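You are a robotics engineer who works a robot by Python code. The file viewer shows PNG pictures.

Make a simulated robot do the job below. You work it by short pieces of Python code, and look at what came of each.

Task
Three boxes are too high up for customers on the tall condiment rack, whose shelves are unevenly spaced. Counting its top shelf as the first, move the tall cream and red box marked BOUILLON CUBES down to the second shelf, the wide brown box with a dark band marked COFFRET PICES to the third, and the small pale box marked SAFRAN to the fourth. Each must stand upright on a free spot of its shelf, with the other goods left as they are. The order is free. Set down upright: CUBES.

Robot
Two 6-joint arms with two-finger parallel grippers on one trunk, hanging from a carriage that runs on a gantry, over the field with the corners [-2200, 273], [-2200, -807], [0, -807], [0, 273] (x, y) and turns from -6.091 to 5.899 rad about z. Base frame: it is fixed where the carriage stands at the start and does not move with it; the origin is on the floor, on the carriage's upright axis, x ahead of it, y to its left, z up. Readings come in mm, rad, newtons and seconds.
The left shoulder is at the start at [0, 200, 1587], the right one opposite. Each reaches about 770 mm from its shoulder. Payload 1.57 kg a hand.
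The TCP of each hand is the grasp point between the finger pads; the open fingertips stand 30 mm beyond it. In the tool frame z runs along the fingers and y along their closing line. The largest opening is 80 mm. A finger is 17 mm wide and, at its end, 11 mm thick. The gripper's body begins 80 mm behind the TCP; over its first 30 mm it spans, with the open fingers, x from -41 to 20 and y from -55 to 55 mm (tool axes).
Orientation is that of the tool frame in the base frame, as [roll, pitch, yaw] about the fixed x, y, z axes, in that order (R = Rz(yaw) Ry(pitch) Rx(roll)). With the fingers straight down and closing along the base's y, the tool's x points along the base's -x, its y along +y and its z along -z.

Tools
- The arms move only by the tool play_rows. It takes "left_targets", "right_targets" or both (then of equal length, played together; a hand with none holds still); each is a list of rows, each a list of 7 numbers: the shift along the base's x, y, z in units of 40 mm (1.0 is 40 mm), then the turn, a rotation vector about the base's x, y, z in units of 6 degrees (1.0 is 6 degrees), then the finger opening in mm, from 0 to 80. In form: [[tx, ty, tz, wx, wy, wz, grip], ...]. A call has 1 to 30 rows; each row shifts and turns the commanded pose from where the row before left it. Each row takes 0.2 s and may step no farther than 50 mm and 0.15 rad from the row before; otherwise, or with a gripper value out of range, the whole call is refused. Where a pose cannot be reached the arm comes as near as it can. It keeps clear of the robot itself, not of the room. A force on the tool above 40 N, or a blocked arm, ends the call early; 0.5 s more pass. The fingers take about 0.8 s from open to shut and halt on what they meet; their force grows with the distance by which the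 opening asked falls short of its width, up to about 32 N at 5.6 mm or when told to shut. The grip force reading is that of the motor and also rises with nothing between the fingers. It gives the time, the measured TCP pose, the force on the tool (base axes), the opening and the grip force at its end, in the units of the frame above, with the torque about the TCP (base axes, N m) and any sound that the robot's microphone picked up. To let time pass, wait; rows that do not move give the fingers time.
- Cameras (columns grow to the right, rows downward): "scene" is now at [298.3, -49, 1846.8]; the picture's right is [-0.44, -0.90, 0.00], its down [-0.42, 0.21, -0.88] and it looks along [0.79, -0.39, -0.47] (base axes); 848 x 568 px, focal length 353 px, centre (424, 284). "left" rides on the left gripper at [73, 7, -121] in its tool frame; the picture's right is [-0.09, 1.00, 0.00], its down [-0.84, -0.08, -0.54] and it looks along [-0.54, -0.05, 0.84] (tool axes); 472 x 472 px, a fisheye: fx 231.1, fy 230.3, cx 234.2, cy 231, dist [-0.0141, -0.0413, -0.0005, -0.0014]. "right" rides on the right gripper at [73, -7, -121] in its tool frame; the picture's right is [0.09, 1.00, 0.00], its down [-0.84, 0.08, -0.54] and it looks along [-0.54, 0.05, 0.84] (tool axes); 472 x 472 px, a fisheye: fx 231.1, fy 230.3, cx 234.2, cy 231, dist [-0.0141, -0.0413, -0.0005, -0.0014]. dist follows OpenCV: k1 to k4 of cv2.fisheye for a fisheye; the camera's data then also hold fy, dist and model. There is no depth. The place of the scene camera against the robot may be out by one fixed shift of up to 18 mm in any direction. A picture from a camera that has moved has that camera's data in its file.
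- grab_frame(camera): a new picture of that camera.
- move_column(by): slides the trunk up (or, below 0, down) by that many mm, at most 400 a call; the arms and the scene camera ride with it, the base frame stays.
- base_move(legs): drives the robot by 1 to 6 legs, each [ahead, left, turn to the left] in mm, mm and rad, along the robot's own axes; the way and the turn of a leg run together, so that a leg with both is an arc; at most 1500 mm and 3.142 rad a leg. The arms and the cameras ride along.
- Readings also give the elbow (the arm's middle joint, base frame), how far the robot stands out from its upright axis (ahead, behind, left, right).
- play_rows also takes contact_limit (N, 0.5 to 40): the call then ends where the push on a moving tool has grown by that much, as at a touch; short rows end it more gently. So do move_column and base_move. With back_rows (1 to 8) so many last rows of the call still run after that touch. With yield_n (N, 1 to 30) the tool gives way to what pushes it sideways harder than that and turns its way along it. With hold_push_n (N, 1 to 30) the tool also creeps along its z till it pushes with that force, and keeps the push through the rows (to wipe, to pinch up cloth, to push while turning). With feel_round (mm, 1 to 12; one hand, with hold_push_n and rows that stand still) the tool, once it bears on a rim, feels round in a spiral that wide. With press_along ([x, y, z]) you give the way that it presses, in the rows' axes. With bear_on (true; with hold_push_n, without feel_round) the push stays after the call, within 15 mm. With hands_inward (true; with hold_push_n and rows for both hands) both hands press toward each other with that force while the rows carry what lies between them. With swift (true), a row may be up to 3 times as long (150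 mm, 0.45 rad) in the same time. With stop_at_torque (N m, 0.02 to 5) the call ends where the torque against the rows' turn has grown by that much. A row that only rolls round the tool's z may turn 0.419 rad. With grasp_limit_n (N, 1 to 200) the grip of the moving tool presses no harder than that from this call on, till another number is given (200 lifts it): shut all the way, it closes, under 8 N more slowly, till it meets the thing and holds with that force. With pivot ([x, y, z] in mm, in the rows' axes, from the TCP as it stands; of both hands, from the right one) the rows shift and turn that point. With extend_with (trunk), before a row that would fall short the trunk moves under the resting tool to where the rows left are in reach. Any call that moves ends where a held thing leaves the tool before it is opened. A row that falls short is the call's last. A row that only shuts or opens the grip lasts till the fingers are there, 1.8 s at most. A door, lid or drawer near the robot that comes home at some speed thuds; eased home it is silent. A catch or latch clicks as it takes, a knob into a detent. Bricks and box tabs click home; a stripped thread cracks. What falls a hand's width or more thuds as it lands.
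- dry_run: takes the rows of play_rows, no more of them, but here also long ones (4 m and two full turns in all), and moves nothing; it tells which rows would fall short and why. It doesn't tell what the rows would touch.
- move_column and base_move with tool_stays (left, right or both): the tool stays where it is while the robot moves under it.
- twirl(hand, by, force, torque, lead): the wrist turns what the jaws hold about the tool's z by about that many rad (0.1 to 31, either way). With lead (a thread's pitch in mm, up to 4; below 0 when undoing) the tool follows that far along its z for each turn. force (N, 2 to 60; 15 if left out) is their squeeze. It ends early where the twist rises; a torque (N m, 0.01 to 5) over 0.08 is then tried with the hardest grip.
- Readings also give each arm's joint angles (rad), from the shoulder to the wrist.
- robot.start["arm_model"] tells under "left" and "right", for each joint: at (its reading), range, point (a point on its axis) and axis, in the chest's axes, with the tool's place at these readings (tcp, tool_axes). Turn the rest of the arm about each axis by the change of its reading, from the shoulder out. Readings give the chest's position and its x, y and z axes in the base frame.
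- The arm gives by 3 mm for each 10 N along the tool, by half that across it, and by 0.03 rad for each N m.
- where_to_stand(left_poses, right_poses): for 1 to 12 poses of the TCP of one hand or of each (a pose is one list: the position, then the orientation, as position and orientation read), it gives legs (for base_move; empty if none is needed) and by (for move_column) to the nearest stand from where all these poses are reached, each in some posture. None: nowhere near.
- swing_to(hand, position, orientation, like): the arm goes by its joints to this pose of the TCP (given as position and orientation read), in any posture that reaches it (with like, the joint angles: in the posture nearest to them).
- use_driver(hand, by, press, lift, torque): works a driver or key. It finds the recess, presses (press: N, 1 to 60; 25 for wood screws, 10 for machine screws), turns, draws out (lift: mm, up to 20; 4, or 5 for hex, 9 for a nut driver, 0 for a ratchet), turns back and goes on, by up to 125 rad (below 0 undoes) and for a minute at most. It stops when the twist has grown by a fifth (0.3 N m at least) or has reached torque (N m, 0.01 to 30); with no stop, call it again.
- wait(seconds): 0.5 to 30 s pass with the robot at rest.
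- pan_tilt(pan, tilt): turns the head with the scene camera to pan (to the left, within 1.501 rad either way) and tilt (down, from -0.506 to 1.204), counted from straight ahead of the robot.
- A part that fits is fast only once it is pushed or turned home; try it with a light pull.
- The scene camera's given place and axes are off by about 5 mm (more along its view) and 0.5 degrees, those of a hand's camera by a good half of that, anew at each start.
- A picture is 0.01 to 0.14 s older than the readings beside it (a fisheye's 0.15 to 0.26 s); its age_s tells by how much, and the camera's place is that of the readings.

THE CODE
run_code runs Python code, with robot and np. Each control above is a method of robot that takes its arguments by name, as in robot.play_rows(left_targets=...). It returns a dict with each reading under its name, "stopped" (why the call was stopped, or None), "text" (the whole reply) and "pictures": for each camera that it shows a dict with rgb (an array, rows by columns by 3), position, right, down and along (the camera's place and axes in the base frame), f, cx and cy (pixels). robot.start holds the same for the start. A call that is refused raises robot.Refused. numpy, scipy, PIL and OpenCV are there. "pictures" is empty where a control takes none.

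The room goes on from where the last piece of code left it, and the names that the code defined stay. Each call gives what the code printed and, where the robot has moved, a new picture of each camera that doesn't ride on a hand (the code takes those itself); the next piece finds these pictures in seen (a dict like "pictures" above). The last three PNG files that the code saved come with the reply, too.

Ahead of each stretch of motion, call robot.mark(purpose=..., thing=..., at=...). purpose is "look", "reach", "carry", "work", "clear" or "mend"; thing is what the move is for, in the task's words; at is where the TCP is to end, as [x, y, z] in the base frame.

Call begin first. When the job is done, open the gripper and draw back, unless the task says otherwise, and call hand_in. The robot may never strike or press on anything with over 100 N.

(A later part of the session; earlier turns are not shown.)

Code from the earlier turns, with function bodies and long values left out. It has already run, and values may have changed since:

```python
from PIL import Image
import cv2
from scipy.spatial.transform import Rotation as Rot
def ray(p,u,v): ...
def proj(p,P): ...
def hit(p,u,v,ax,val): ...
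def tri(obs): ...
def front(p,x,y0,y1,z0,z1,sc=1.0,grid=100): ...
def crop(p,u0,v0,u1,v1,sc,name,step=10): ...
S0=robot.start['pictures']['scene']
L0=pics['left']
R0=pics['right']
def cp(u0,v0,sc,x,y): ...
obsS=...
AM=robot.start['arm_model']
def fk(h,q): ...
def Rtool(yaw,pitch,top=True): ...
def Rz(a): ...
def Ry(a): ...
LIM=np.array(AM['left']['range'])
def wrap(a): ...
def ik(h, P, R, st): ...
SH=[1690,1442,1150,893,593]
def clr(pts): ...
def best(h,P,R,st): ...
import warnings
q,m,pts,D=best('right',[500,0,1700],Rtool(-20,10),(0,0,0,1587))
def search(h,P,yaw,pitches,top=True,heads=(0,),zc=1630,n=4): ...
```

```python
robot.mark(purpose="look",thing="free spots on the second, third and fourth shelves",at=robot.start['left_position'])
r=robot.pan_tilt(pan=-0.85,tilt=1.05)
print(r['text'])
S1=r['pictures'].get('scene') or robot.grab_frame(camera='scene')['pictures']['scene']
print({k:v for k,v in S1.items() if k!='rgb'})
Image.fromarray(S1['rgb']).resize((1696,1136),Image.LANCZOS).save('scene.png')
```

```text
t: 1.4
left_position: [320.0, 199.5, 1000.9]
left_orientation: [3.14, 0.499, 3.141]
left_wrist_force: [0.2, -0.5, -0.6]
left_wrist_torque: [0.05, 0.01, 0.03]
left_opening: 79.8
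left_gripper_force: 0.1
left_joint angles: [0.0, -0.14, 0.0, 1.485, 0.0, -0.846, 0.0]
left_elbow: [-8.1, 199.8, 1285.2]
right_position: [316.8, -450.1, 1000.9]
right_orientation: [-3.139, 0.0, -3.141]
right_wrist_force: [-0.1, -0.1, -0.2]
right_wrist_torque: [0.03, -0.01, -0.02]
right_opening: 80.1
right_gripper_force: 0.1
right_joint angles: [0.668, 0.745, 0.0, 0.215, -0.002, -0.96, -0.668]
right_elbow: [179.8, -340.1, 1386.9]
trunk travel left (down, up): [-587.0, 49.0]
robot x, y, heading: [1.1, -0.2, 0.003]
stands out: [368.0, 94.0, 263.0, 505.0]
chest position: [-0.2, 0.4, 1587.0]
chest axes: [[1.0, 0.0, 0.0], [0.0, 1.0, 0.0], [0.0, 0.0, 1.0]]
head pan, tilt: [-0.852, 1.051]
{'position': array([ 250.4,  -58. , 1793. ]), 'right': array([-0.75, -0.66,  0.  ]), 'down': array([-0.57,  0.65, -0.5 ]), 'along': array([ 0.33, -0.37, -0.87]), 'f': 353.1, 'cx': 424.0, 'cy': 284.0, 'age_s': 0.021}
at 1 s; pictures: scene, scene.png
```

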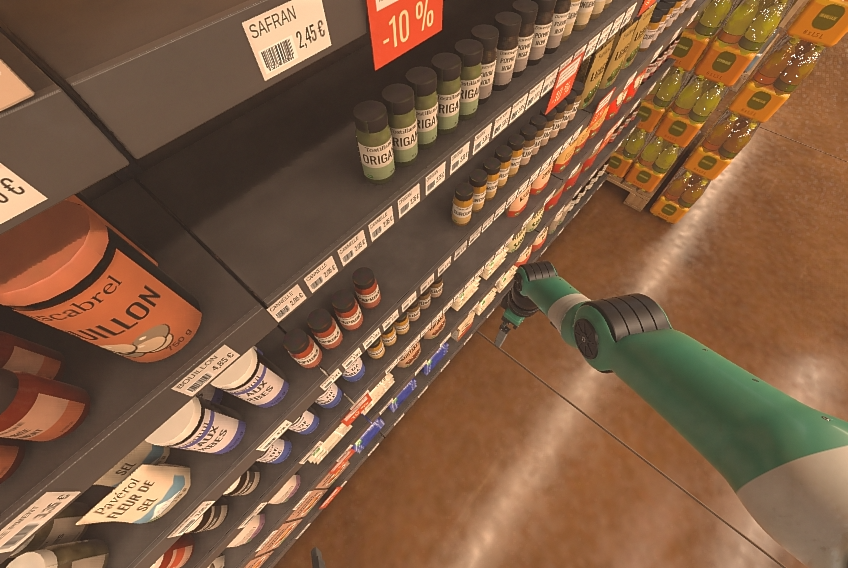

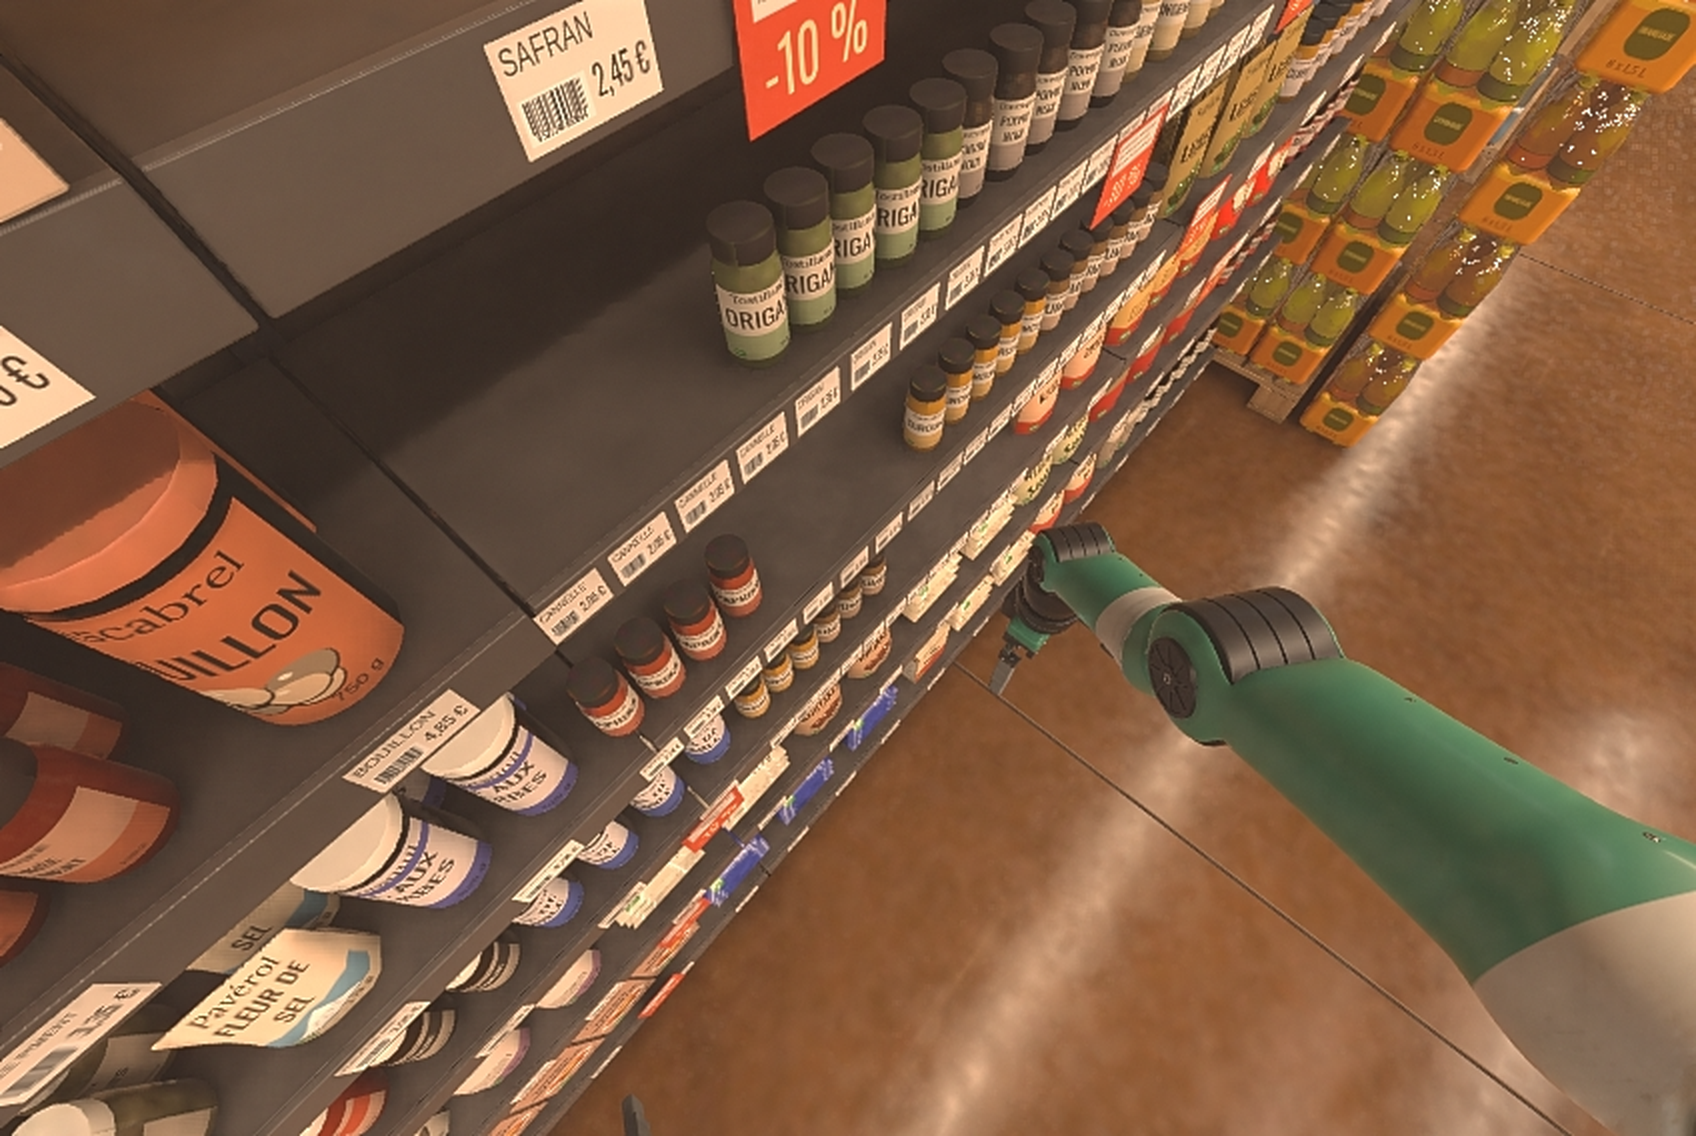

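```python
np.set_printoptions(precision=1)
def h2(x,y): return (x/2-.25,y/2-.25)
pairs={'saf tag bl':((897,718),(531,160)),'saf tag br':((1016,678),(661,92)),'saf tag tl':((897,648),(484,44)),'red bl':((1073,714),(751,139)),'red br':((1211,669),(884,55)),
'B br':((603,712),(69,186)),'btag br':((524,843),(94,398)),'seam1 bottom':((659,807),(264,322)),'can1 tl':((714,1101),(535,616))}
for k,(a,b) in pairs.items(): print(k,tri([(S0,*h2(*a)),(S1,*h2(*b))]))
Image.fromarray(front(S1,498,-900,200,700,1800,1)).save('a.png')
Image.fromarray(front(S0,498,-900,200,700,1800,1)).save('b.png')
Image.fromarray(front(L0,498,-900,200,700,1800,1)).save('c.png')
for k,(u,v,z) in {'origan':(757,345,1442),'paprika':(738,600,1150),'curc':(922,437,1150),'cumin':(876,585,893),'bouil tub':(330,660,1442)}.items(): print(k,hit(S1,*h2(u,v),2,z))
```

```text
saf tag bl (array([ 502.8, -173.5, 1646.1]), [0.3, 0.3])
saf tag br (array([ 501.9, -235.5, 1646.7]), [1.4, 1.4])
saf tag tl (array([ 503.9, -173.1, 1682.1]), [0.1, 0.1])
red bl (array([ 501.2, -277.3, 1611. ]), [0.4, 0.4])
red br (array([ 484.9, -352.6, 1625. ]), [1.3, 1.3])
B br (array([ 508.1,  -58.1, 1687.9]), [0.2, 0.2])
btag br (array([ 507.8,  -23.2, 1641.4]), [0.3, 0.3])
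seam1 bottom (array([ 505.5,  -70.6, 1638.9]), [0.2, 0.2])
can1 tl (array([ 505.5,  -72.9, 1423.9]), [0.3, 0.3])
origan [ 549.7 -302.5 1442. ]
paprika [ 553.6 -232.5 1150. ]
curc [ 545.4 -525.6 1150. ]
cumin [ 541.9 -451.1  893. ]
bouil tub [ 553.7   15.3 1442. ]
at 1 s; pictures: a.png, b.png, c.png
```

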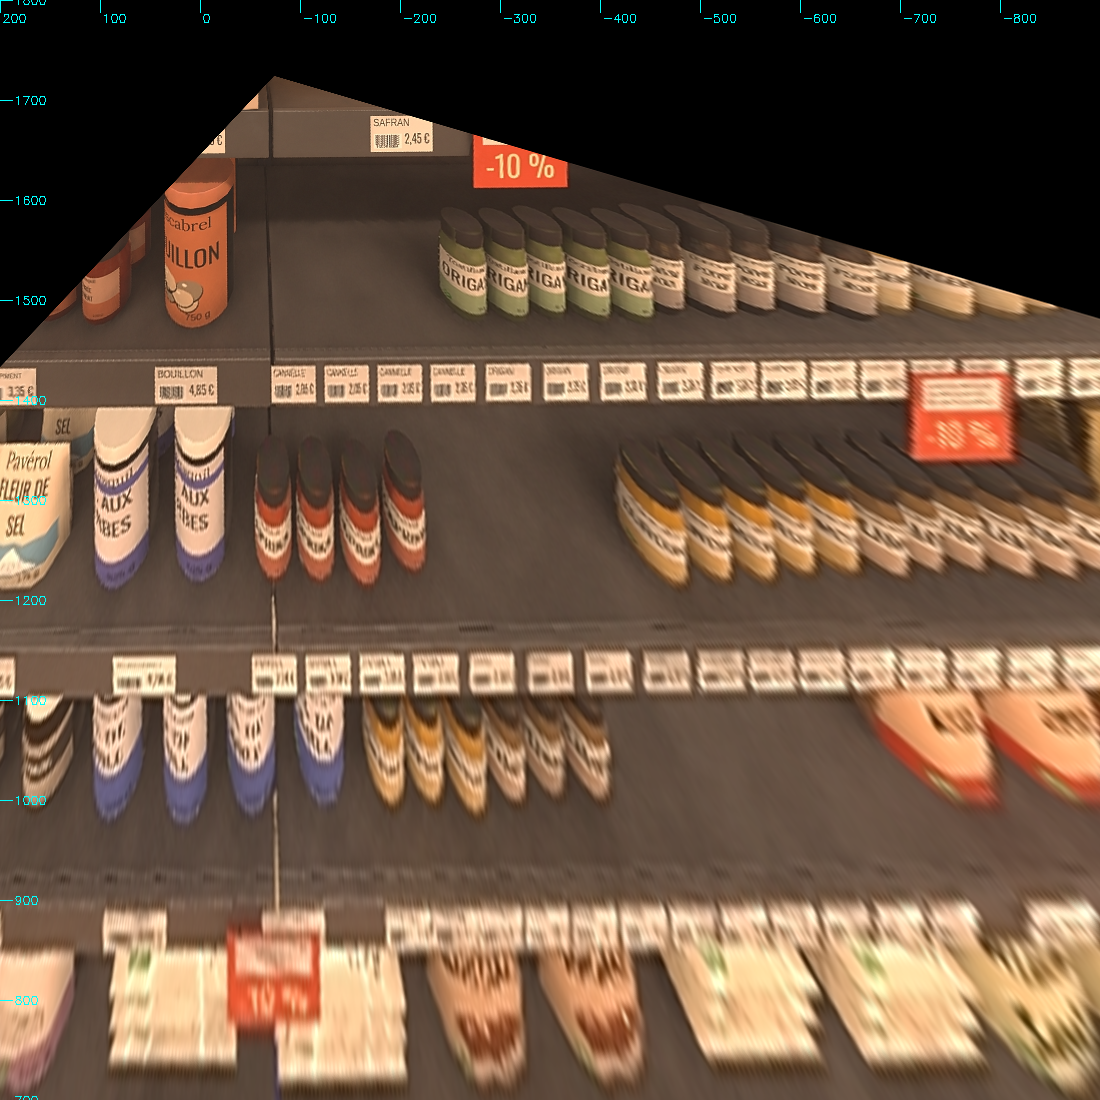

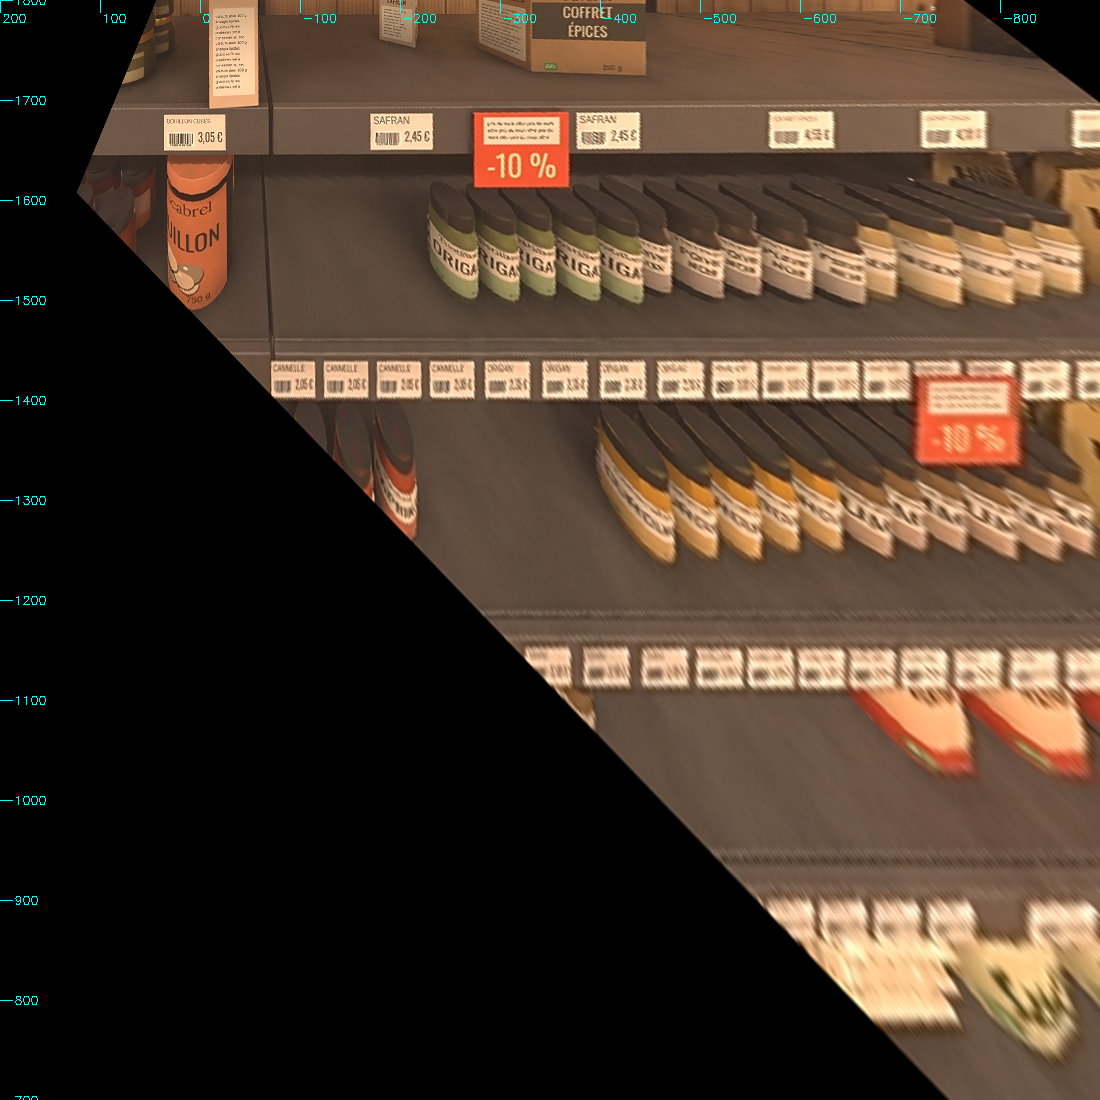

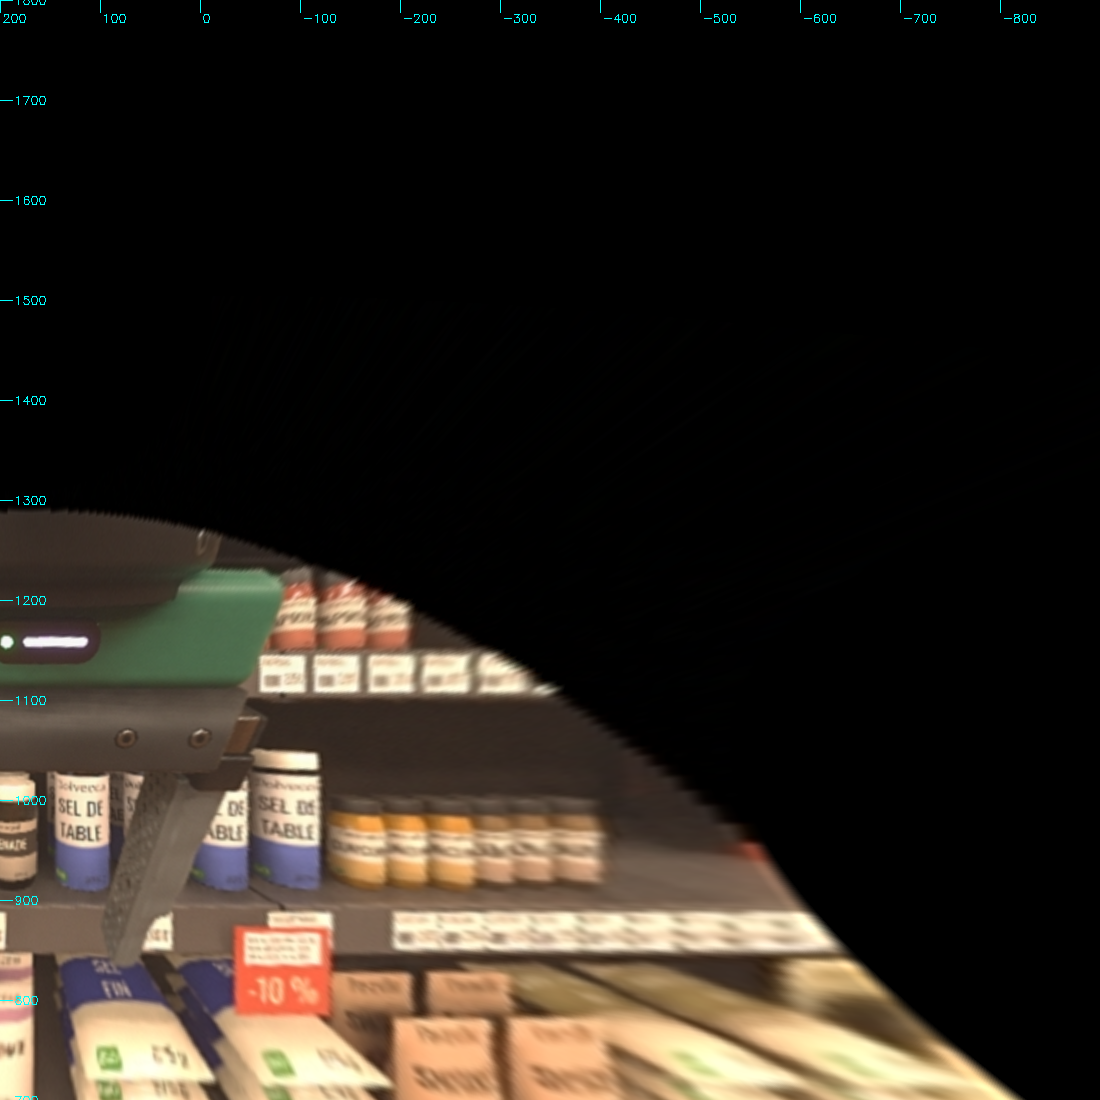

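```python
np.set_printoptions(precision=2)
from scipy.optimize import minimize
def segclr(a,b):
    X=np.linspace(a,b,25);d=1e9
    for z in SH:
        dx=np.maximum(498-X[:,0],0);dz=np.maximum(np.maximum(X[:,2]-z,z-45-X[:,2]),0);d=min(d,np.hypot(dx,dz).min())
    return d
def gaps(pts): return np.array([segclr(pts[0],pts[1])-55,segclr(pts[2],pts[2])-55,segclr(pts[3],pts[4])-42,segclr(pts[4],pts[5])-45])
for h,P,yaw,hds in [('left',[598,-465,1778],-93,[-30,-45,-60,-75,-90]),('right',[592,-530,1778],87,[30,45,60,75,90])]:
  for p in [20,25,30,35]:
    for hd in hds:
        res=[]
        for x in range(-120,1,10):
            for y in range(-800,100,10):
                sg=1 if h=='left' else -1
                w=np.array(P)-225*Rtool(yaw,p)[:,2] if x==-120 and y==-800 else w
                sh=np.array([x-sg*199.6*np.sin(np.radians(hd)),y+sg*199.6*np.cos(np.radians(hd)),1630])
                if not 520<np.linalg.norm(w-sh)<536: continue
                b=best(h,P,Rtool(yaw,p),(x,y,np.radians(hd),1630))
                if b and b[1]>0.1: res.append((round(gaps(b[2]).min()),x,y,hd,round(b[3]),b[0].round(2).tolist(),gaps(b[2]).round().tolist()))
        if res: print(h,p,max(res))
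```

```text
left 20 (5, -10, -310, -45, 535, [0.61, 1.75, 0.0, 0.58, -1.91, 1.72, -0.82], [79.0, 29.0, 5.0, 81.0])
left 20 (7, -50, -340, -60, 536, [1.02, 1.76, 0.0, 0.56, -1.82, 1.82, -0.86], [85.0, 34.0, 7.0, 81.0])
left 20 (7, -70, -300, -75, 536, [1.3, 1.76, 0.0, 0.56, -1.81, 1.83, -0.86], [84.0, 34.0, 7.0, 81.0])
left 20 (4, -60, -130, -90, 535, [1.31, 1.75, 0.0, 0.58, -1.96, 1.67, -0.8], [75.0, 26.0, 4.0, 81.0])
left 25 (19, -10, -390, -45, 536, [0.76, 1.8, 0.0, 0.56, -1.87, 1.89, -0.84], [78.0, 34.0, 19.0, 89.0])
left 25 (19, -40, -320, -60, 536, [0.96, 1.8, 0.0, 0.56, -1.91, 1.85, -0.83], [77.0, 33.0, 19.0, 89.0])
left 25 (18, -60, -280, -75, 535, [1.24, 1.79, 0.0, 0.57, -1.9, 1.87, -0.82], [77.0, 32.0, 18.0, 89.0])
left 25 (18, -50, -130, -90, 536, [1.29, 1.8, 0.0, 0.56, -2.04, 1.73, -0.77], [69.0, 27.0, 18.0, 89.0])
left 30 (26, -20, -270, -60, 534, [0.83, 1.82, 0.0, 0.6, -2.04, 1.86, -0.75], [63.0, 26.0, 27.0, 98.0])
left 30 (27, -40, -220, -75, 534, [1.09, 1.82, 0.0, 0.59, -2.05, 1.85, -0.75], [63.0, 27.0, 28.0, 98.0])
left 30 (29, -50, -180, -90, 535, [1.38, 1.83, 0.0, 0.58, -2.03, 1.86, -0.77], [66.0, 30.0, 29.0, 98.0])
left 35 (26, 0, -240, -60, 534, [0.73, 1.86, 0.0, 0.59, -2.16, 1.88, -0.71], [51.0, 26.0, 40.0, 106.0])
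left 35 (28, -10, -160, -75, 536, [0.92, 1.87, 0.0, 0.56, -2.21, 1.83, -0.69], [48.0, 28.0, 43.0, 106.0])
left 35 (28, -30, -150, -90, 535, [1.28, 1.86, 0.0, 0.59, -2.15, 1.89, -0.72], [53.0, 28.0, 41.0, 106.0])
right 20 (22, 0, -640, 30, 536, [0.38, 1.76, 0.0, 0.56, -1.96, 1.67, -0.81], [110.0, 59.0, 22.0, 81.0])
right 20 (22, -40, -520, 45, 536, [0.95, 1.76, 0.0, 0.56, -1.76, 1.89, -0.87], [109.0, 59.0, 22.0, 81.0])
right 20 (21, -70, -730, 60, 536, [0.86, 1.76, 0.0, 0.56, -1.98, 1.64, -0.79], [108.0, 58.0, 21.0, 81.0])
right 20 (21, -90, -600, 75, 536, [1.49, 1.76, 0.0, 0.56, -1.75, 1.9, -0.88], [109.0, 58.0, 21.0, 81.0])
right 20 (19, -100, -680, 90, 535, [1.7, 1.75, 0.0, 0.58, -1.78, 1.86, -0.85], [109.0, 57.0, 19.0, 81.0])
right 25 (27, -20, -720, 45, 536, [0.52, 1.8, 0.0, 0.56, -2.1, 1.67, -0.74], [96.0, 53.0, 27.0, 89.0])
right 25 (26, -60, -720, 60, 535, [0.87, 1.79, 0.0, 0.58, -2.04, 1.73, -0.76], [100.0, 53.0, 26.0, 89.0])
right 25 (27, -80, -770, 75, 535, [1.12, 1.79, 0.0, 0.58, -2.04, 1.72, -0.76], [100.0, 54.0, 27.0, 89.0])
right 25 (27, -90, -800, 90, 535, [1.43, 1.79, 0.0, 0.58, -2.01, 1.75, -0.77], [101.0, 54.0, 27.0, 89.0])
right 30 (36, -10, -710, 45, 536, [0.51, 1.83, 0.0, 0.56, -2.16, 1.75, -0.71], [89.0, 51.0, 36.0, 98.0])
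right 30 (35, -50, -710, 60, 535, [0.86, 1.82, 0.0, 0.59, -2.09, 1.81, -0.73], [92.0, 51.0, 35.0, 98.0])
right 30 (35, -70, -760, 75, 535, [1.12, 1.83, 0.0, 0.58, -2.1, 1.81, -0.73], [92.0, 52.0, 35.0, 98.0])
right 30 (38, -80, -800, 90, 536, [1.41, 1.83, 0.0, 0.56, -2.08, 1.81, -0.76], [95.0, 56.0, 38.0, 98.0])
right 35 (46, -10, -650, 45, 535, [0.62, 1.86, 0.0, 0.58, -2.14, 1.9, -0.73], [86.0, 53.0, 46.0, 106.0])
right 35 (45, -10, -800, 60, 536, [0.63, 1.87, 0.0, 0.56, -2.3, 1.76, -0.64], [71.0, 45.0, 45.0, 106.0])
right 35 (46, -60, -750, 75, 535, [1.12, 1.86, 0.0, 0.57, -2.15, 1.88, -0.72], [85.0, 53.0, 46.0, 106.0])
at 1 s; pictures: none, as the robot has not moved
```

```python
q=np.array(robot.start['right_joint angles']);P,R,pts,axs=fk('right',q);C=np.array([-0.2,0.4,1587])
b=best('right',P+C,R,(0,0,0,1587));print([s[0] for s in ik('right',P+C,R,(0,0,0,1587))])
sol=min(ik('right',P+C,R,(0,0,0,1587)),key=lambda s:np.abs(s[0]-q).sum());X=sol[2]
u0,v0,sc=480,230,4
im=np.ascontiguousarray(cv2.resize(S1['rgb'][v0:480,u0:780],None,fx=sc,fy=sc,interpolation=cv2.INTER_CUBIC))
off=np.array([3,10,0])
for x,rad in [(X[1],50),(X[2],45),(X[3],40),((X[3]+X[4])/2,40),(X[4],40),(X[5],40)]:
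    uv=proj(S1,x+off);z=(x+off-S1['position'])@S1['along'];print(x,z)
    c=((uv-[u0,v0]+.5)*sc).astype(int);cv2.circle(im,tuple(map(int,c)),int(rad*353/z*sc),(255,255,0),1);cv2.circle(im,tuple(map(int,c)),3,(255,0,0),-1)
Image.fromarray(im).save('a.png')
```

```text
[array([ 0.67,  0.69,  0.  ,  0.33, -0.  , -1.02, -0.67]), array([0.67, 0.69, 0.  , 0.33, 3.14, 1.02, 2.47])]
[ 120.58 -294.63 1402.52] 382.010513210916
[ 172.36 -335.44 1375.59] 437.596080417998
[ 199.01 -356.45 1315.79] 506.0666767704194
[ 257.72 -402.72 1270.31] 582.0529310146287
[ 316.43 -448.99 1224.83] 658.0391852588377
[ 316.43 -448.99 1109.83] 757.836224832954
at 1 s; pictures: a.png
```

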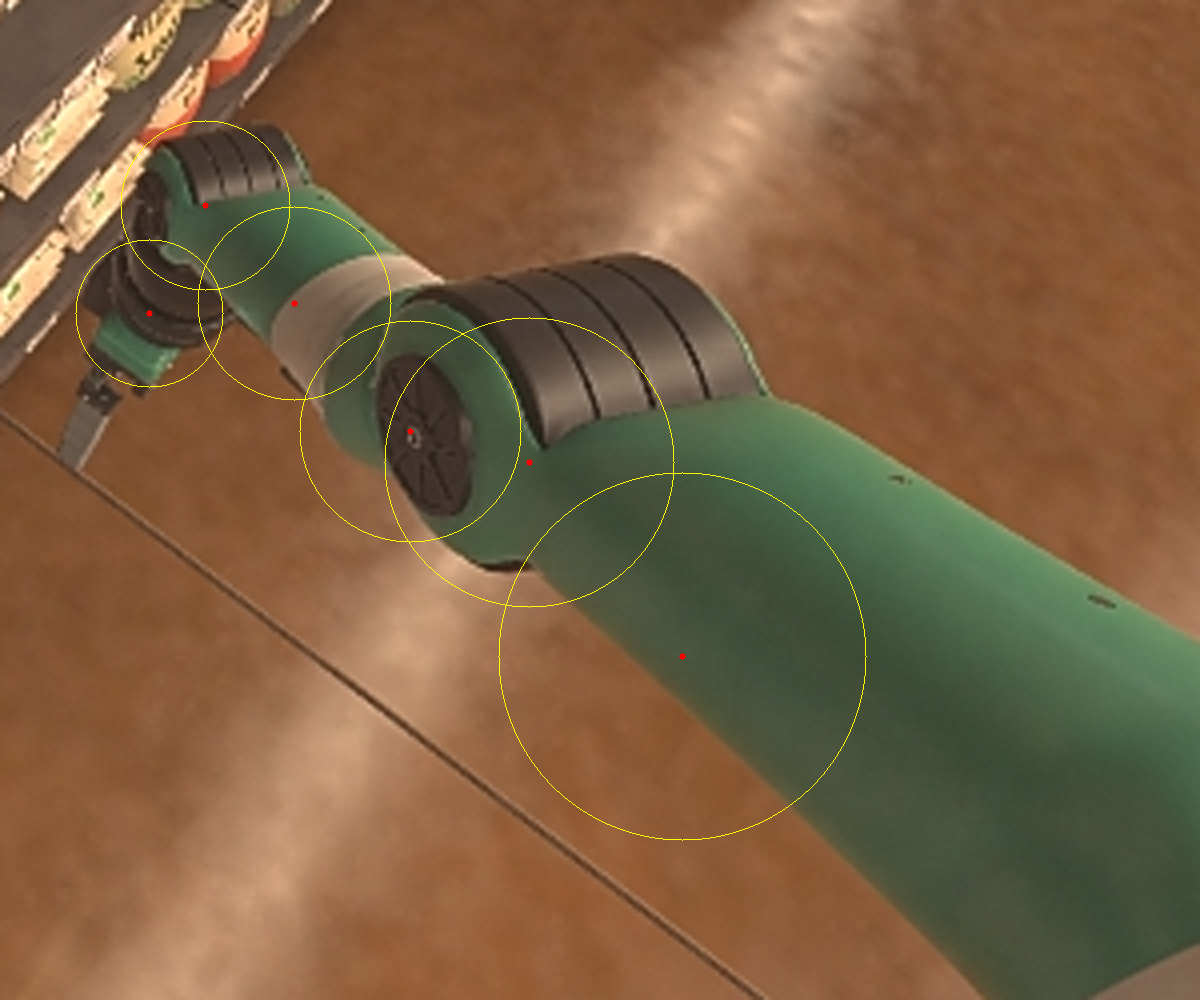

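```python
HD=np.radians(50)
def stand(shx,shy,z,hd=HD): return (shx-199.6*np.sin(hd),shy+199.6*np.cos(hd),hd,z)
def gaps(pts): return np.array([segclr(pts[0],pts[1])-48,segclr(pts[2],pts[2])-48,segclr(pts[3],pts[4])-37,segclr(pts[4],pts[5])-42])
def show(n,P,yaw,p,st):
    b=best('right',P,Rtool(yaw,p),st)
    print(n,None if b is None else (b[0].round(2).tolist(),'margin %.2f D %.0f'%(b[1],b[3]),gaps(b[2]).round().tolist()))
    return b
stA=stand(-100,-310,1587);print(stA)
show('B pre',[420,-52,1775],5,5,stA);show('B',[538,-42,1760],5,5,stA);show('B out',[420,-90,1775],0,5,stA)
show('B preplace',[420,-180,1535],0,5,stA);show('B place',[570,-180,1512],0,5,stA)
for z in (1587,1630):
  for sx,sy in [(0,-230),(20,-200),(40,-200),(20,-260),(40,-150)]:
    for p in (12,20): show(f'S {z} {sx} {sy} p{p}',[668,-337,1742],-42,p,stand(sx,sy,z))
for sx,sy in [(-80,-760),(-100,-760),(-50,-760)]: show('S place',[570,-610,945],0,15,stand(sx,sy,1050))
```

```text
(np.float64(-252.902470846548), np.float64(-181.69959310656674), np.float64(0.8726646259971648), 1587)
B pre ([0.2, 1.4, 0.0, 1.55, 2.55, 1.5, 0.1], 'margin 0.31 D 434', [377.0, 321.0, 276.0, 168.0])
B ([0.33, 1.59, 0.0, 0.82, 2.6, 1.01, 0.35], 'margin 0.26 D 520', [348.0, 291.0, 167.0, 63.0])
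B out ([0.23, 1.39, 0.0, 1.61, 2.5, 1.55, 0.08], 'margin 0.36 D 423', [373.0, 315.0, 275.0, 168.0])
B preplace ([0.46, 0.59, 0.0, 2.13, 2.71, 1.27, 0.17], 'margin 0.15 D 325', [428.0, 373.0, 278.0, 171.0])
B place ([0.59, 0.88, 0.0, 1.32, -0.41, -0.77, -2.81], 'margin 0.19 D 468', [372.0, 305.0, 140.0, 46.0])
S 1587 0 -230 p12 None
S 1587 0 -230 p20 None
S 1587 20 -200 p12 ([0.85, 1.63, 0.0, 0.76, 2.35, 1.23, 0.52], 'margin 0.51 D 525', [194.0, 130.0, 25.0, 33.0])
S 1587 20 -200 p20 None
S 1587 40 -200 p12 ([0.85, 1.55, 0.0, 0.99, 2.38, 1.34, 0.41], 'margin 0.48 D 506', [179.0, 110.0, 14.0, 33.0])
S 1587 40 -200 p20 ([0.86, 1.7, 0.0, 0.76, 2.44, 1.4, 0.45], 'margin 0.42 D 525', [174.0, 114.0, 35.0, 48.0])
S 1587 20 -260 p12 ([0.73, 1.66, 0.0, 0.69, 2.23, 1.27, 0.61], 'margin 0.50 D 529', [196.0, 134.0, 28.0, 33.0])
S 1587 20 -260 p20 None
S 1587 40 -150 p12 ([0.96, 1.56, 0.0, 0.97, 2.48, 1.29, 0.37], 'margin 0.38 D 508', [179.0, 110.0, 15.0, 33.0])
S 1587 40 -150 p20 ([0.97, 1.71, 0.0, 0.73, 2.53, 1.34, 0.41], 'margin 0.33 D 527', [175.0, 116.0, 36.0, 48.0])
S 1630 0 -230 p12 ([0.79, 1.58, 0.0, 0.67, 2.26, 1.17, 0.66], 'margin 0.58 D 530', [211.0, 148.0, 36.0, 33.0])
S 1630 0 -230 p20 None
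S 1630 20 -200 p12 ([0.85, 1.47, 0.0, 0.95, 2.36, 1.25, 0.49], 'margin 0.50 D 510', [194.0, 126.0, 23.0, 33.0])
S 1630 20 -200 p20 ([0.86, 1.61, 0.0, 0.74, 2.43, 1.32, 0.52], 'margin 0.44 D 526', [190.0, 129.0, 45.0, 48.0])
S 1630 40 -200 p12 ([0.85, 1.41, 0.0, 1.13, 2.38, 1.34, 0.41], 'margin 0.48 D 491', [180.0, 109.0, 13.0, 33.0])
S 1630 40 -200 p20 ([0.86, 1.53, 0.0, 0.98, 2.45, 1.43, 0.42], 'margin 0.42 D 507', [172.0, 106.0, 29.0, 48.0])
S 1630 20 -260 p12 ([0.73, 1.49, 0.0, 0.9, 2.24, 1.29, 0.58], 'margin 0.62 D 515', [196.0, 129.0, 25.0, 33.0])
S 1630 20 -260 p20 ([0.74, 1.64, 0.0, 0.68, 2.32, 1.35, 0.61], 'margin 0.53 D 530', [193.0, 133.0, 48.0, 48.0])
S 1630 40 -150 p12 ([0.96, 1.41, 0.0, 1.12, 2.48, 1.29, 0.37], 'margin 0.38 D 492', [180.0, 110.0, 14.0, 33.0])
S 1630 40 -150 p20 ([0.97, 1.53, 0.0, 0.96, 2.54, 1.38, 0.38], 'margin 0.33 D 509', [173.0, 108.0, 31.0, 48.0])
S place ([0.54, 0.88, 0.0, 1.37, 2.75, 0.99, 0.31], 'margin 0.11 D 460', [356.0, 290.0, 140.0, 45.0])
S place ([0.55, 0.94, 0.0, 1.23, 2.75, 0.91, 0.33], 'margin 0.11 D 479', [367.0, 299.0, 140.0, 45.0])
S place ([0.52, 0.79, 0.0, 1.56, 2.75, 1.09, 0.28], 'margin 0.11 D 432', [340.0, 276.0, 140.0, 45.0])
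at 1 s; pictures: none, as the robot has not moved
```

```python
last=r
def state(r): 
    c=r['chest position'];ax=np.array(r['chest axes'])
    return (c[0],c[1],r['robot x, y, heading'][2],c[2])
def leg(st0,st1):
    th=st1[2]-st0[2];d=Rz(-st0[2])[:2,:2]@(np.array(st1[:2])-st0[:2])
    if abs(th)>1e-3:
        V=np.array([[np.sin(th),-(1-np.cos(th))],[1-np.cos(th),np.sin(th)]])/th;d=np.linalg.solve(V,d)
    return [float(d[0]),float(d[1]),float(th)]
def brief(r):
    print({k:r.get(k) for k in ['stopped','t','right_position','right_orientation','right_wrist_force','right_wrist_torque','right_opening','right_gripper_force','right_joint angles','right_elbow','robot x, y, heading','chest position','trunk travel left (down, up)']})
    known=('t:','left_','right_','trunk travel','robot x','stands out','chest','head pan')
    ex=[l for l in r['text'].split('\n') if not l.startswith(known)]
    if ex: print('>>',ex)
def snap(c,name=None,sc=2):
    p=robot.grab_frame(camera=c)['pictures'][c]
    if name: Image.fromarray(p['rgb']).resize((p['rgb'].shape[1]*sc,p['rgb'].shape[0]*sc),Image.LANCZOS).save(name)
    return p
stA=stand(-95,-325,1587)
robot.mark(purpose="reach",thing="box marked BOUILLON CUBES",at=[538,-42,1760])
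lg=leg(state(last),stA);print(lg)
last=robot.base_move(legs=[lg]);brief(last)
last=robot.pan_tilt(pan=-1.25,tilt=0.42);brief(last)
S2=snap('scene','scene.png');print(S2['position'])
```

```text
[-317.8245460956443, -75.8554871896368, 0.8696646259971648]
{'stopped': None, 't': 4.0, 'right_position': [292.9, -255.5, 1000.3], 'right_orientation': [-3.14, 0.0, -2.302], 'right_wrist_force': [0.3, -0.1, 0.7], 'right_wrist_torque': [0.0, 0.0, 0.0], 'right_opening': 80.1, 'right_gripper_force': 0.0, 'right_joint angles': [0.668, 0.745, 0.0, 0.215, -0.002, -0.96, -0.667], 'right_elbow': [122.5, -287.4, 1386.9], 'robot x, y, heading': [-251.8, -194.7, 0.845], 'chest position': [-253.4, -192.9, 1587.0], 'trunk travel left (down, up)': [-587.0, 49.0]}
{'stopped': None, 't': 5.4, 'right_position': [292.5, -255.7, 1000.2], 'right_orientation': [-3.14, 0.0, -2.302], 'right_wrist_force': [-0.3, -0.6, -0.1], 'right_wrist_torque': [0.02, 0.03, -0.01], 'right_opening': 80.1, 'right_gripper_force': 0.1, 'right_joint angles': [0.668, 0.745, 0.0, 0.215, -0.002, -0.96, -0.668], 'right_elbow': [122.5, -287.4, 1386.9], 'robot x, y, heading': [-252.1, -194.9, 0.845], 'chest position': [-253.7, -193.1, 1587.0], 'trunk travel left (down, up)': [-587.0, 49.0]}
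[ -18.4  -88.2 1854.5]
at 5 s; pictures: scene, scene.png
```

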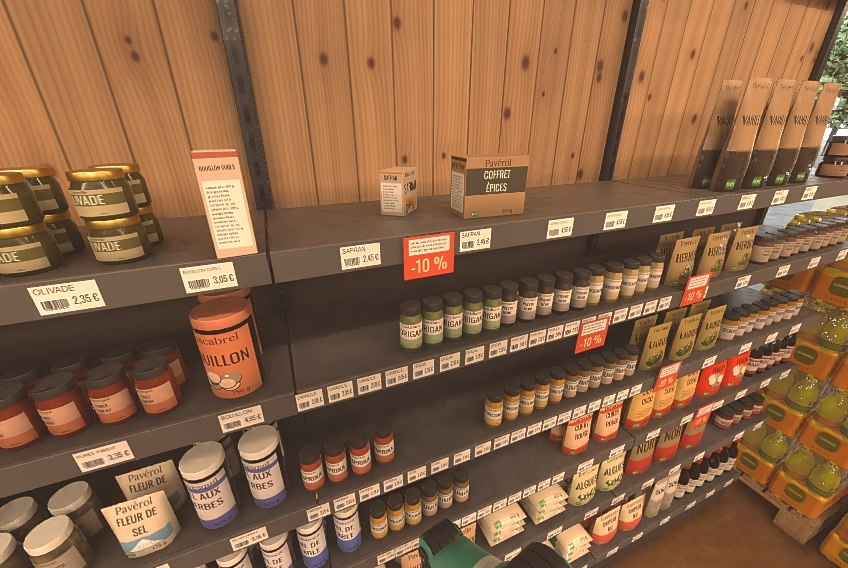

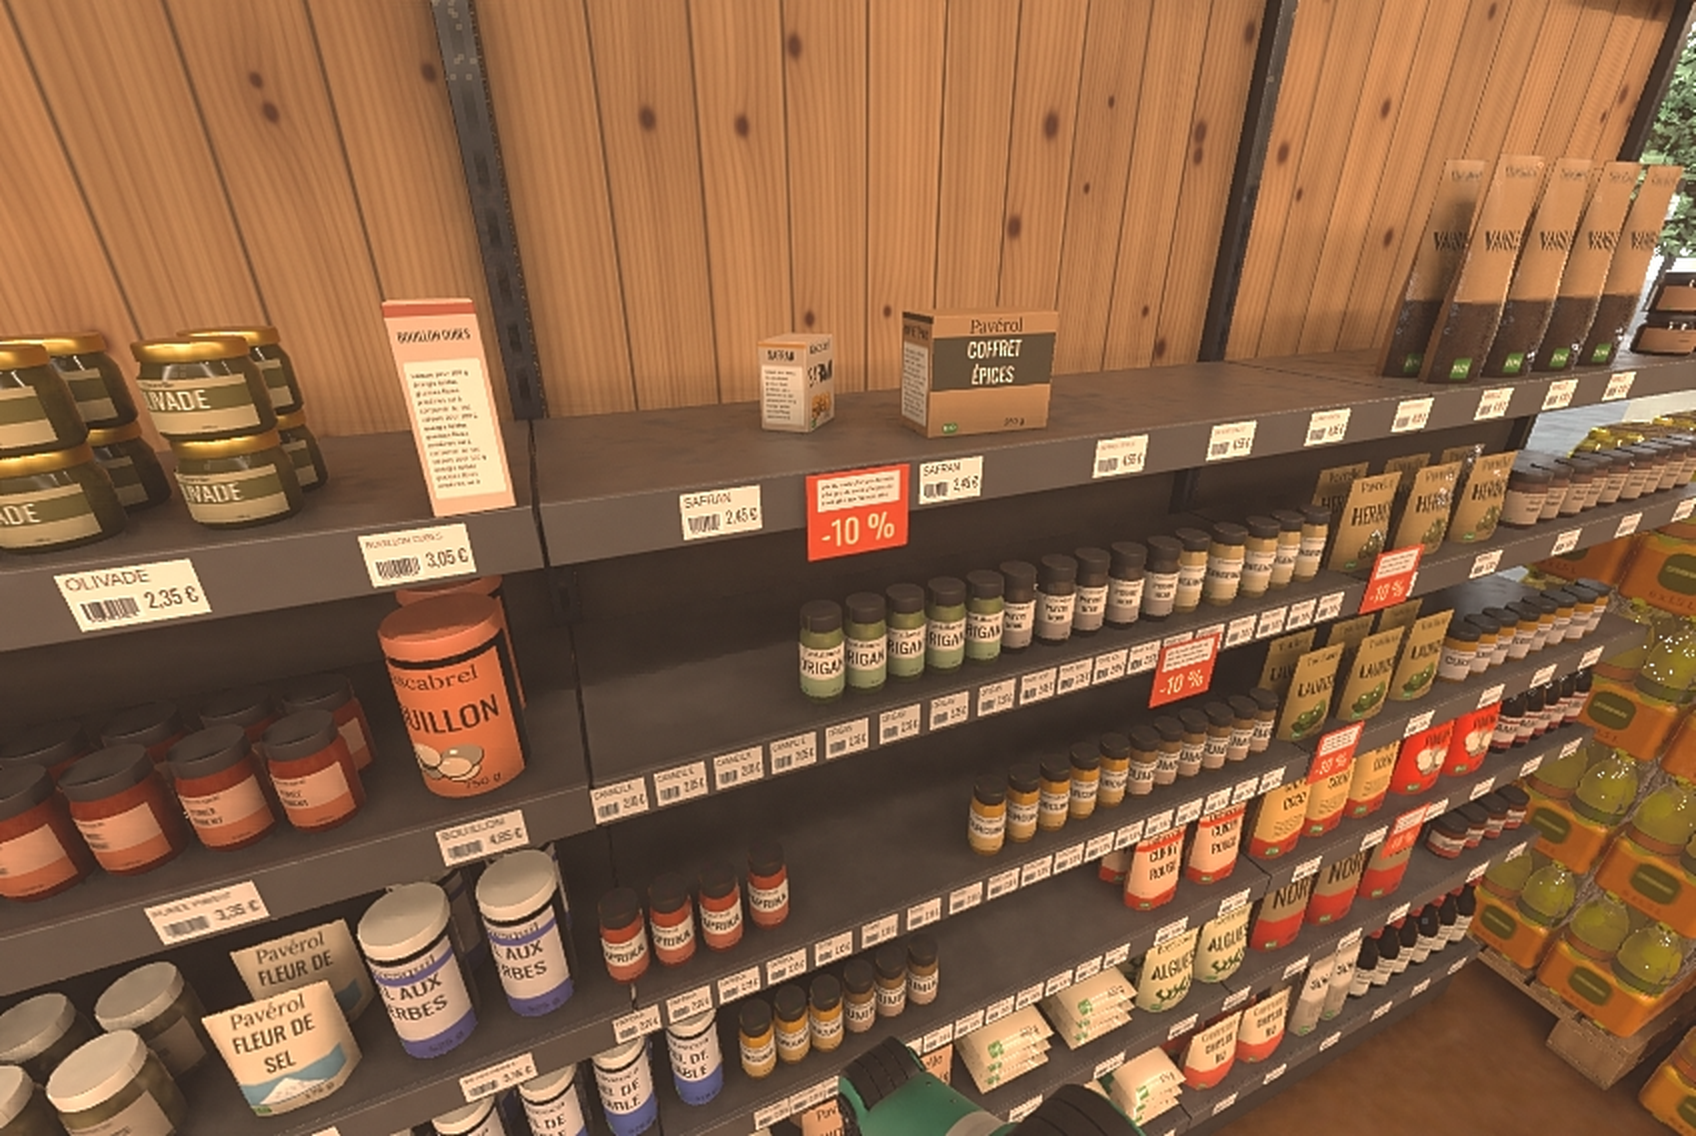

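```python
print(last['chest axes'])
def state(r):
    c=r['chest position'];q=np.array(r['right_joint angles']);R=Rot.from_euler('xyz',r['right_orientation']).as_matrix()@fk('right',q)[1].T
    ax=np.array(r['chest axes'])
    return (c[0],c[1],float(np.arctan2(R[1,0],R[0,0])),c[2])
print(state(last))
def pose(r): return np.array(r['right_position'],float),Rot.from_euler('xyz',r['right_orientation']).as_matrix()
def wfk(q,st):
    P,R,pts,_=fk('right',q);B=Rz(st[2]);C=np.array([st[0],st[1],st[3]])
    return B@P+C,B@R,pts@B.T+C
def ikq(P,R,st):
    s=[t for t in ik('right',P,R,st) if t[0][5]>0]
    return s[0] if s else None
def mkrows(Ps,Rs,grips,vmax=44,wmax=0.135,ease=(2,3),start=None):
    # dense path -> eased rows
    Ps=np.array(Ps);n=len(Ps);rr=Rot.from_matrix(np.array(Rs))
    ds=np.maximum(np.linalg.norm(np.diff(Ps,axis=0),axis=1)/vmax,(rr[1:]*rr[:-1].inv()).magnitude()/wmax)+1e-9
    s=np.r_[0,np.cumsum(ds)];N=1
    while True:
        w=np.array([min(1,(i+1)/(ease[0]+1),(N-i)/(ease[1]+1)) for i in range(N)])
        if w.sum()>=s[-1]:break
        N+=1
    t=np.cumsum(w)/w.sum()*s[-1]
    from scipy.spatial.transform import Slerp
    t=np.minimum(t,s[-1]);Rt=Slerp(s,rr)(t);Pt=np.stack([np.interp(t,s,Ps[:,i]) for i in range(3)],1)
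    g=np.interp(t/s[-1],np.linspace(0,1,len(grips)),grips)
    p0,r0=(Ps[0],rr[0]) if start is None else (start[0],Rot.from_matrix(start[1]));rows=[]
    for i in range(N):
        rows.append([*map(float,(Pt[i]-p0)/40),*map(float,(Rt[i]*r0.inv()).as_rotvec()/np.radians(6)),float(g[i])]);p0,r0=Pt[i],Rt[i]
    return rows
from scipy.interpolate import CubicSpline,PchipInterpolator
st=state(last);q0=np.array(last['right_joint angles'])
Ppre=np.array([420,-52,1768.]);Rpre=Rtool(5,5)
qe=ikq(Ppre,Rpre,st)[0];print(qe)
via=np.array([q0,[0.6,0.25,0,1.15,0.7,-0.55,-0.6],[0.5,0.25,0,1.85,1.5,0.15,-0.45],[0.35,0.75,0,1.95,2.2,1.0,-0.15],qe])
T=np.linspace(0,1,200);Q=CubicSpline(np.linspace(0,1,len(via)),via,bc_type='natural')(T)
W=[wfk(q,st) for q in Q]
for q,w in list(zip(Q,W))[::12]+[(Q[-1],W[-1])]: print(q,w[0].round(),(w[0]+30*w[1][:,2]).round()[0],w[2][5].round())
rows=mkrows([w[0] for w in W],[w[1] for w in W],[80,80],start=pose(last));print(len(rows))
```

```text
[[0.6659, 0.746, 0.0], [-0.746, 0.6659, 0.0], [0.0, 0.0, 1.0]]
(-253.7, -193.1, 0.8384453023779544, 1587.0)
[0.14 1.4  0.   1.49 2.53 1.45 0.15]
[ 0.67  0.74  0.    0.21 -0.   -0.96 -0.67] [ 292. -258. 1000.] 292.0 [ 292. -258. 1225.]
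[ 0.65  0.6   0.    0.45  0.16 -0.87 -0.65] [ 309. -221.  991.] 314.0 [ 275. -255. 1211.]
[ 0.64  0.47  0.    0.68  0.33 -0.78 -0.64] [ 326. -187. 1002.] 335.0 [ 255. -253. 1205.]
[ 0.62  0.35  0.    0.9   0.5  -0.68 -0.62] [ 345. -158. 1036.] 359.0 [ 235. -251. 1209.]
[ 0.6   0.26  0.    1.12  0.67 -0.57 -0.6 ] [ 366. -136. 1097.] 386.0 [ 220. -248. 1226.]
[ 0.58  0.2   0.    1.33  0.86 -0.43 -0.58] [ 388. -124. 1183.] 411.0 [ 211. -244. 1253.]
[ 0.56  0.18  0.    1.52  1.05 -0.28 -0.55] [ 401. -126. 1286.] 427.0 [ 206. -238. 1290.]
[ 0.54  0.19  0.    1.68  1.25 -0.1  -0.51] [ 403. -144. 1391.] 430.0 [ 204. -230. 1333.]
[ 0.51  0.23  0.    1.82  1.44  0.09 -0.47] [ 397. -176. 1483.] 423.0 [ 203. -221. 1378.]
[ 0.48  0.31  0.    1.92  1.64  0.3  -0.41] [ 390. -211. 1552.] 415.0 [ 204. -210. 1425.]
[ 0.45  0.41  0.    1.97  1.82  0.52 -0.34] [ 390. -238. 1595.] 415.0 [ 207. -197. 1472.]
[ 0.41  0.54  0.    1.99  1.99  0.73 -0.26] [ 400. -246. 1621.] 425.0 [ 210. -182. 1519.]
[ 0.37  0.68  0.    1.97  2.14  0.93 -0.18] [ 414. -232. 1640.] 441.0 [ 213. -165. 1566.]
[ 0.32  0.84  0.    1.91  2.26  1.09 -0.11] [ 428. -201. 1661.] 456.0 [ 215. -145. 1613.]
[ 0.28  0.99  0.    1.82  2.36  1.21 -0.03] [ 436. -160. 1686.] 466.0 [ 216. -124. 1660.]
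[0.22 1.15 0.   1.7  2.43 1.32 0.04] [ 437. -117. 1715.] 467.0 [ 213. -101. 1708.]
[0.17 1.31 0.   1.57 2.49 1.4  0.11] [ 429.  -75. 1748.] 459.0 [ 204.  -81. 1758.]
[0.14 1.4  0.   1.49 2.53 1.45 0.15] [ 420.  -52. 1768.] 450.0 [ 197.  -71. 1788.]
38
at 5 s; pictures: none, as the robot has not moved
```

```python
def fkb(Q,st):
    # batched nominal FK for the right arm
    n=len(Q);E=lambda ax,a:Rot.from_euler(ax,a[:,None]).as_matrix()
    Ru=Rz(st[2])@E('z',-Q[:,0])@E('y',-Q[:,1]);Rf=Ru@E('y',-Q[:,3]);Rh=Rf@E('z',-Q[:,4])@E('y',-Q[:,5])@E('z',-Q[:,6])@np.diag([-1,1,-1])
    sh=np.array([st[0],st[1],st[3]])+Rz(st[2])@[0,-199.6,0]
    el=sh+Ru@[33.45,0,-302.88];w=el+Rf@[-33.45,0,-235.07]
    return w+225*Rh[:,:,2],Rh,el,w
T=np.linspace(0,1,60)
def mkQ(v):
    V=np.array([q0,*[np.insert(x,2,0) for x in v.reshape(-1,6)],qe]);return CubicSpline(np.linspace(0,1,len(V)),V,bc_type='natural')(T)
def cost(v):
    Q=mkQ(v);P,R,el,w=fkb(Q,st);rr=Rot.from_matrix(R)
    a=np.linalg.norm(np.diff(P,axis=0),axis=1)/48;b=(rr[1:]*rr[:-1].inv()).magnitude()/.145;c=np.abs(np.diff(Q,axis=0)).max(1)/0.17
    ds=(a**6+b**6+c**6)**(1/6)
    tip=(P+30*R[:,:,2])[:,0];lim=np.where(T>0.9,452,438)
    mg=np.minimum(Q-LIM[:,0],LIM[:,1]-Q)[5:,[0,1,3,4,5,6]]
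    return (ds**2).sum()*len(ds)/30+0.01*(np.maximum(tip-lim,0)**2).sum()+50*(np.maximum(0.12-mg,0)**2).sum()+0.002*(np.maximum(980-P[:,2],0)**2).sum()
v0=np.delete(via[1:-1],2,1).ravel();o=minimize(cost,v0,method='BFGS');print(o.fun)
T=np.linspace(0,1,200);Q=mkQ(o.x);P,R,el,w=fkb(Q,st)
for i in list(range(0,200,12))+[199]: print(Q[i],P[i].round(),(P[i]+30*R[i][:,2]).round()[0],w[i].round(),el[i].round())
rows=mkrows(P,R,[80,80],vmax=48,wmax=0.146,ease=(1,2),start=pose(last));print(len(rows))
```

```text
27.09883033035298
[ 0.67  0.74  0.    0.21 -0.   -0.96 -0.67] [ 292. -259. 1000.] 292.0 [ 292. -258. 1225.] [ 121. -288. 1387.]
[ 0.62  0.77  0.    0.22  0.2  -0.9  -0.58] [ 310. -200. 1013.] 312.0 [ 297. -239. 1234.] [ 124. -277. 1392.]
[ 0.58  0.78  0.    0.23  0.41 -0.83 -0.49] [ 329. -143. 1033.] 333.0 [ 299. -218. 1243.] [ 124. -265. 1396.]
[ 0.52  0.79  0.    0.25  0.61 -0.75 -0.41] [ 347.  -87. 1059.] 353.0 [ 299. -195. 1251.] [ 122. -253. 1398.]
[ 0.46  0.79  0.    0.29  0.8  -0.65 -0.32] [ 363.  -35. 1089.] 372.0 [ 294. -168. 1257.] [ 116. -239. 1397.]
[ 0.38  0.77  0.    0.36  0.99 -0.54 -0.24] [ 374.   15. 1121.] 386.0 [ 283. -137. 1261.] [ 105. -224. 1392.]
[ 0.3   0.73  0.    0.46  1.18 -0.4  -0.18] [ 380.   58. 1159.] 395.0 [ 267. -104. 1267.] [  90. -210. 1385.]
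[ 0.21  0.7   0.    0.58  1.36 -0.25 -0.13] [ 383.   93. 1204.] 401.0 [ 248.  -71. 1277.] [  73. -198. 1376.]
[ 0.13  0.67  0.    0.73  1.55 -0.08 -0.11] [ 384.  117. 1258.] 405.0 [ 229.  -41. 1297.] [  57. -188. 1369.]
[ 0.06  0.64  0.    0.92  1.73  0.09 -0.12] [ 383.  129. 1323.] 406.0 [ 210.  -15. 1329.] [  43. -180. 1365.]
[-0.    0.64  0.    1.11  1.91  0.27 -0.15] [ 380.  128. 1392.] 405.0 [ 192.    5. 1373.] [  34. -172. 1364.]
[-0.04  0.67  0.    1.29  2.08  0.46 -0.19] [ 376.  117. 1457.] 403.0 [ 178.   15. 1426.] [  31. -162. 1369.]
[-0.06  0.72  0.    1.44  2.22  0.65 -0.21] [ 376.  101. 1515.] 403.0 [ 169.   16. 1484.] [  36. -151. 1382.]
[-0.05  0.82  0.    1.53  2.33  0.83 -0.19] [ 382.   81. 1570.] 411.0 [ 170.   11. 1545.] [  49. -138. 1404.]
[-0.01  0.95  0.    1.56  2.41  1.01 -0.12] [ 396.   54. 1623.] 425.0 [ 179.   -2. 1609.] [  70. -126. 1439.]
[ 0.04  1.11  0.    1.55  2.46  1.18 -0.03] [ 411.   19. 1679.] 440.0 [ 190.  -22. 1677.] [  94. -121. 1483.]
[0.1  1.29 0.   1.52 2.5  1.35 0.08] [ 420.  -24. 1735.] 450.0 [ 197.  -51. 1747.] [ 117. -124. 1536.]
[0.14 1.4  0.   1.49 2.53 1.45 0.15] [ 420.  -52. 1768.] 450.0 [ 197.  -72. 1788.] [ 127. -130. 1568.]
29
at 5 s; pictures: none, as the robot has not moved
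```

```python
d=robot.dry_run(right_targets=rows);print(d['text'])
```

```text
right hand would fall short: row 16, 17 (row 16: the arm can't take that pose from this posture; short by 34.0 mm and 0.122 rad; another posture of the arm reaches the last pose; with extend_with the robot looks for a place from which the rows are in reach)
at 5 s; pictures: scene
```

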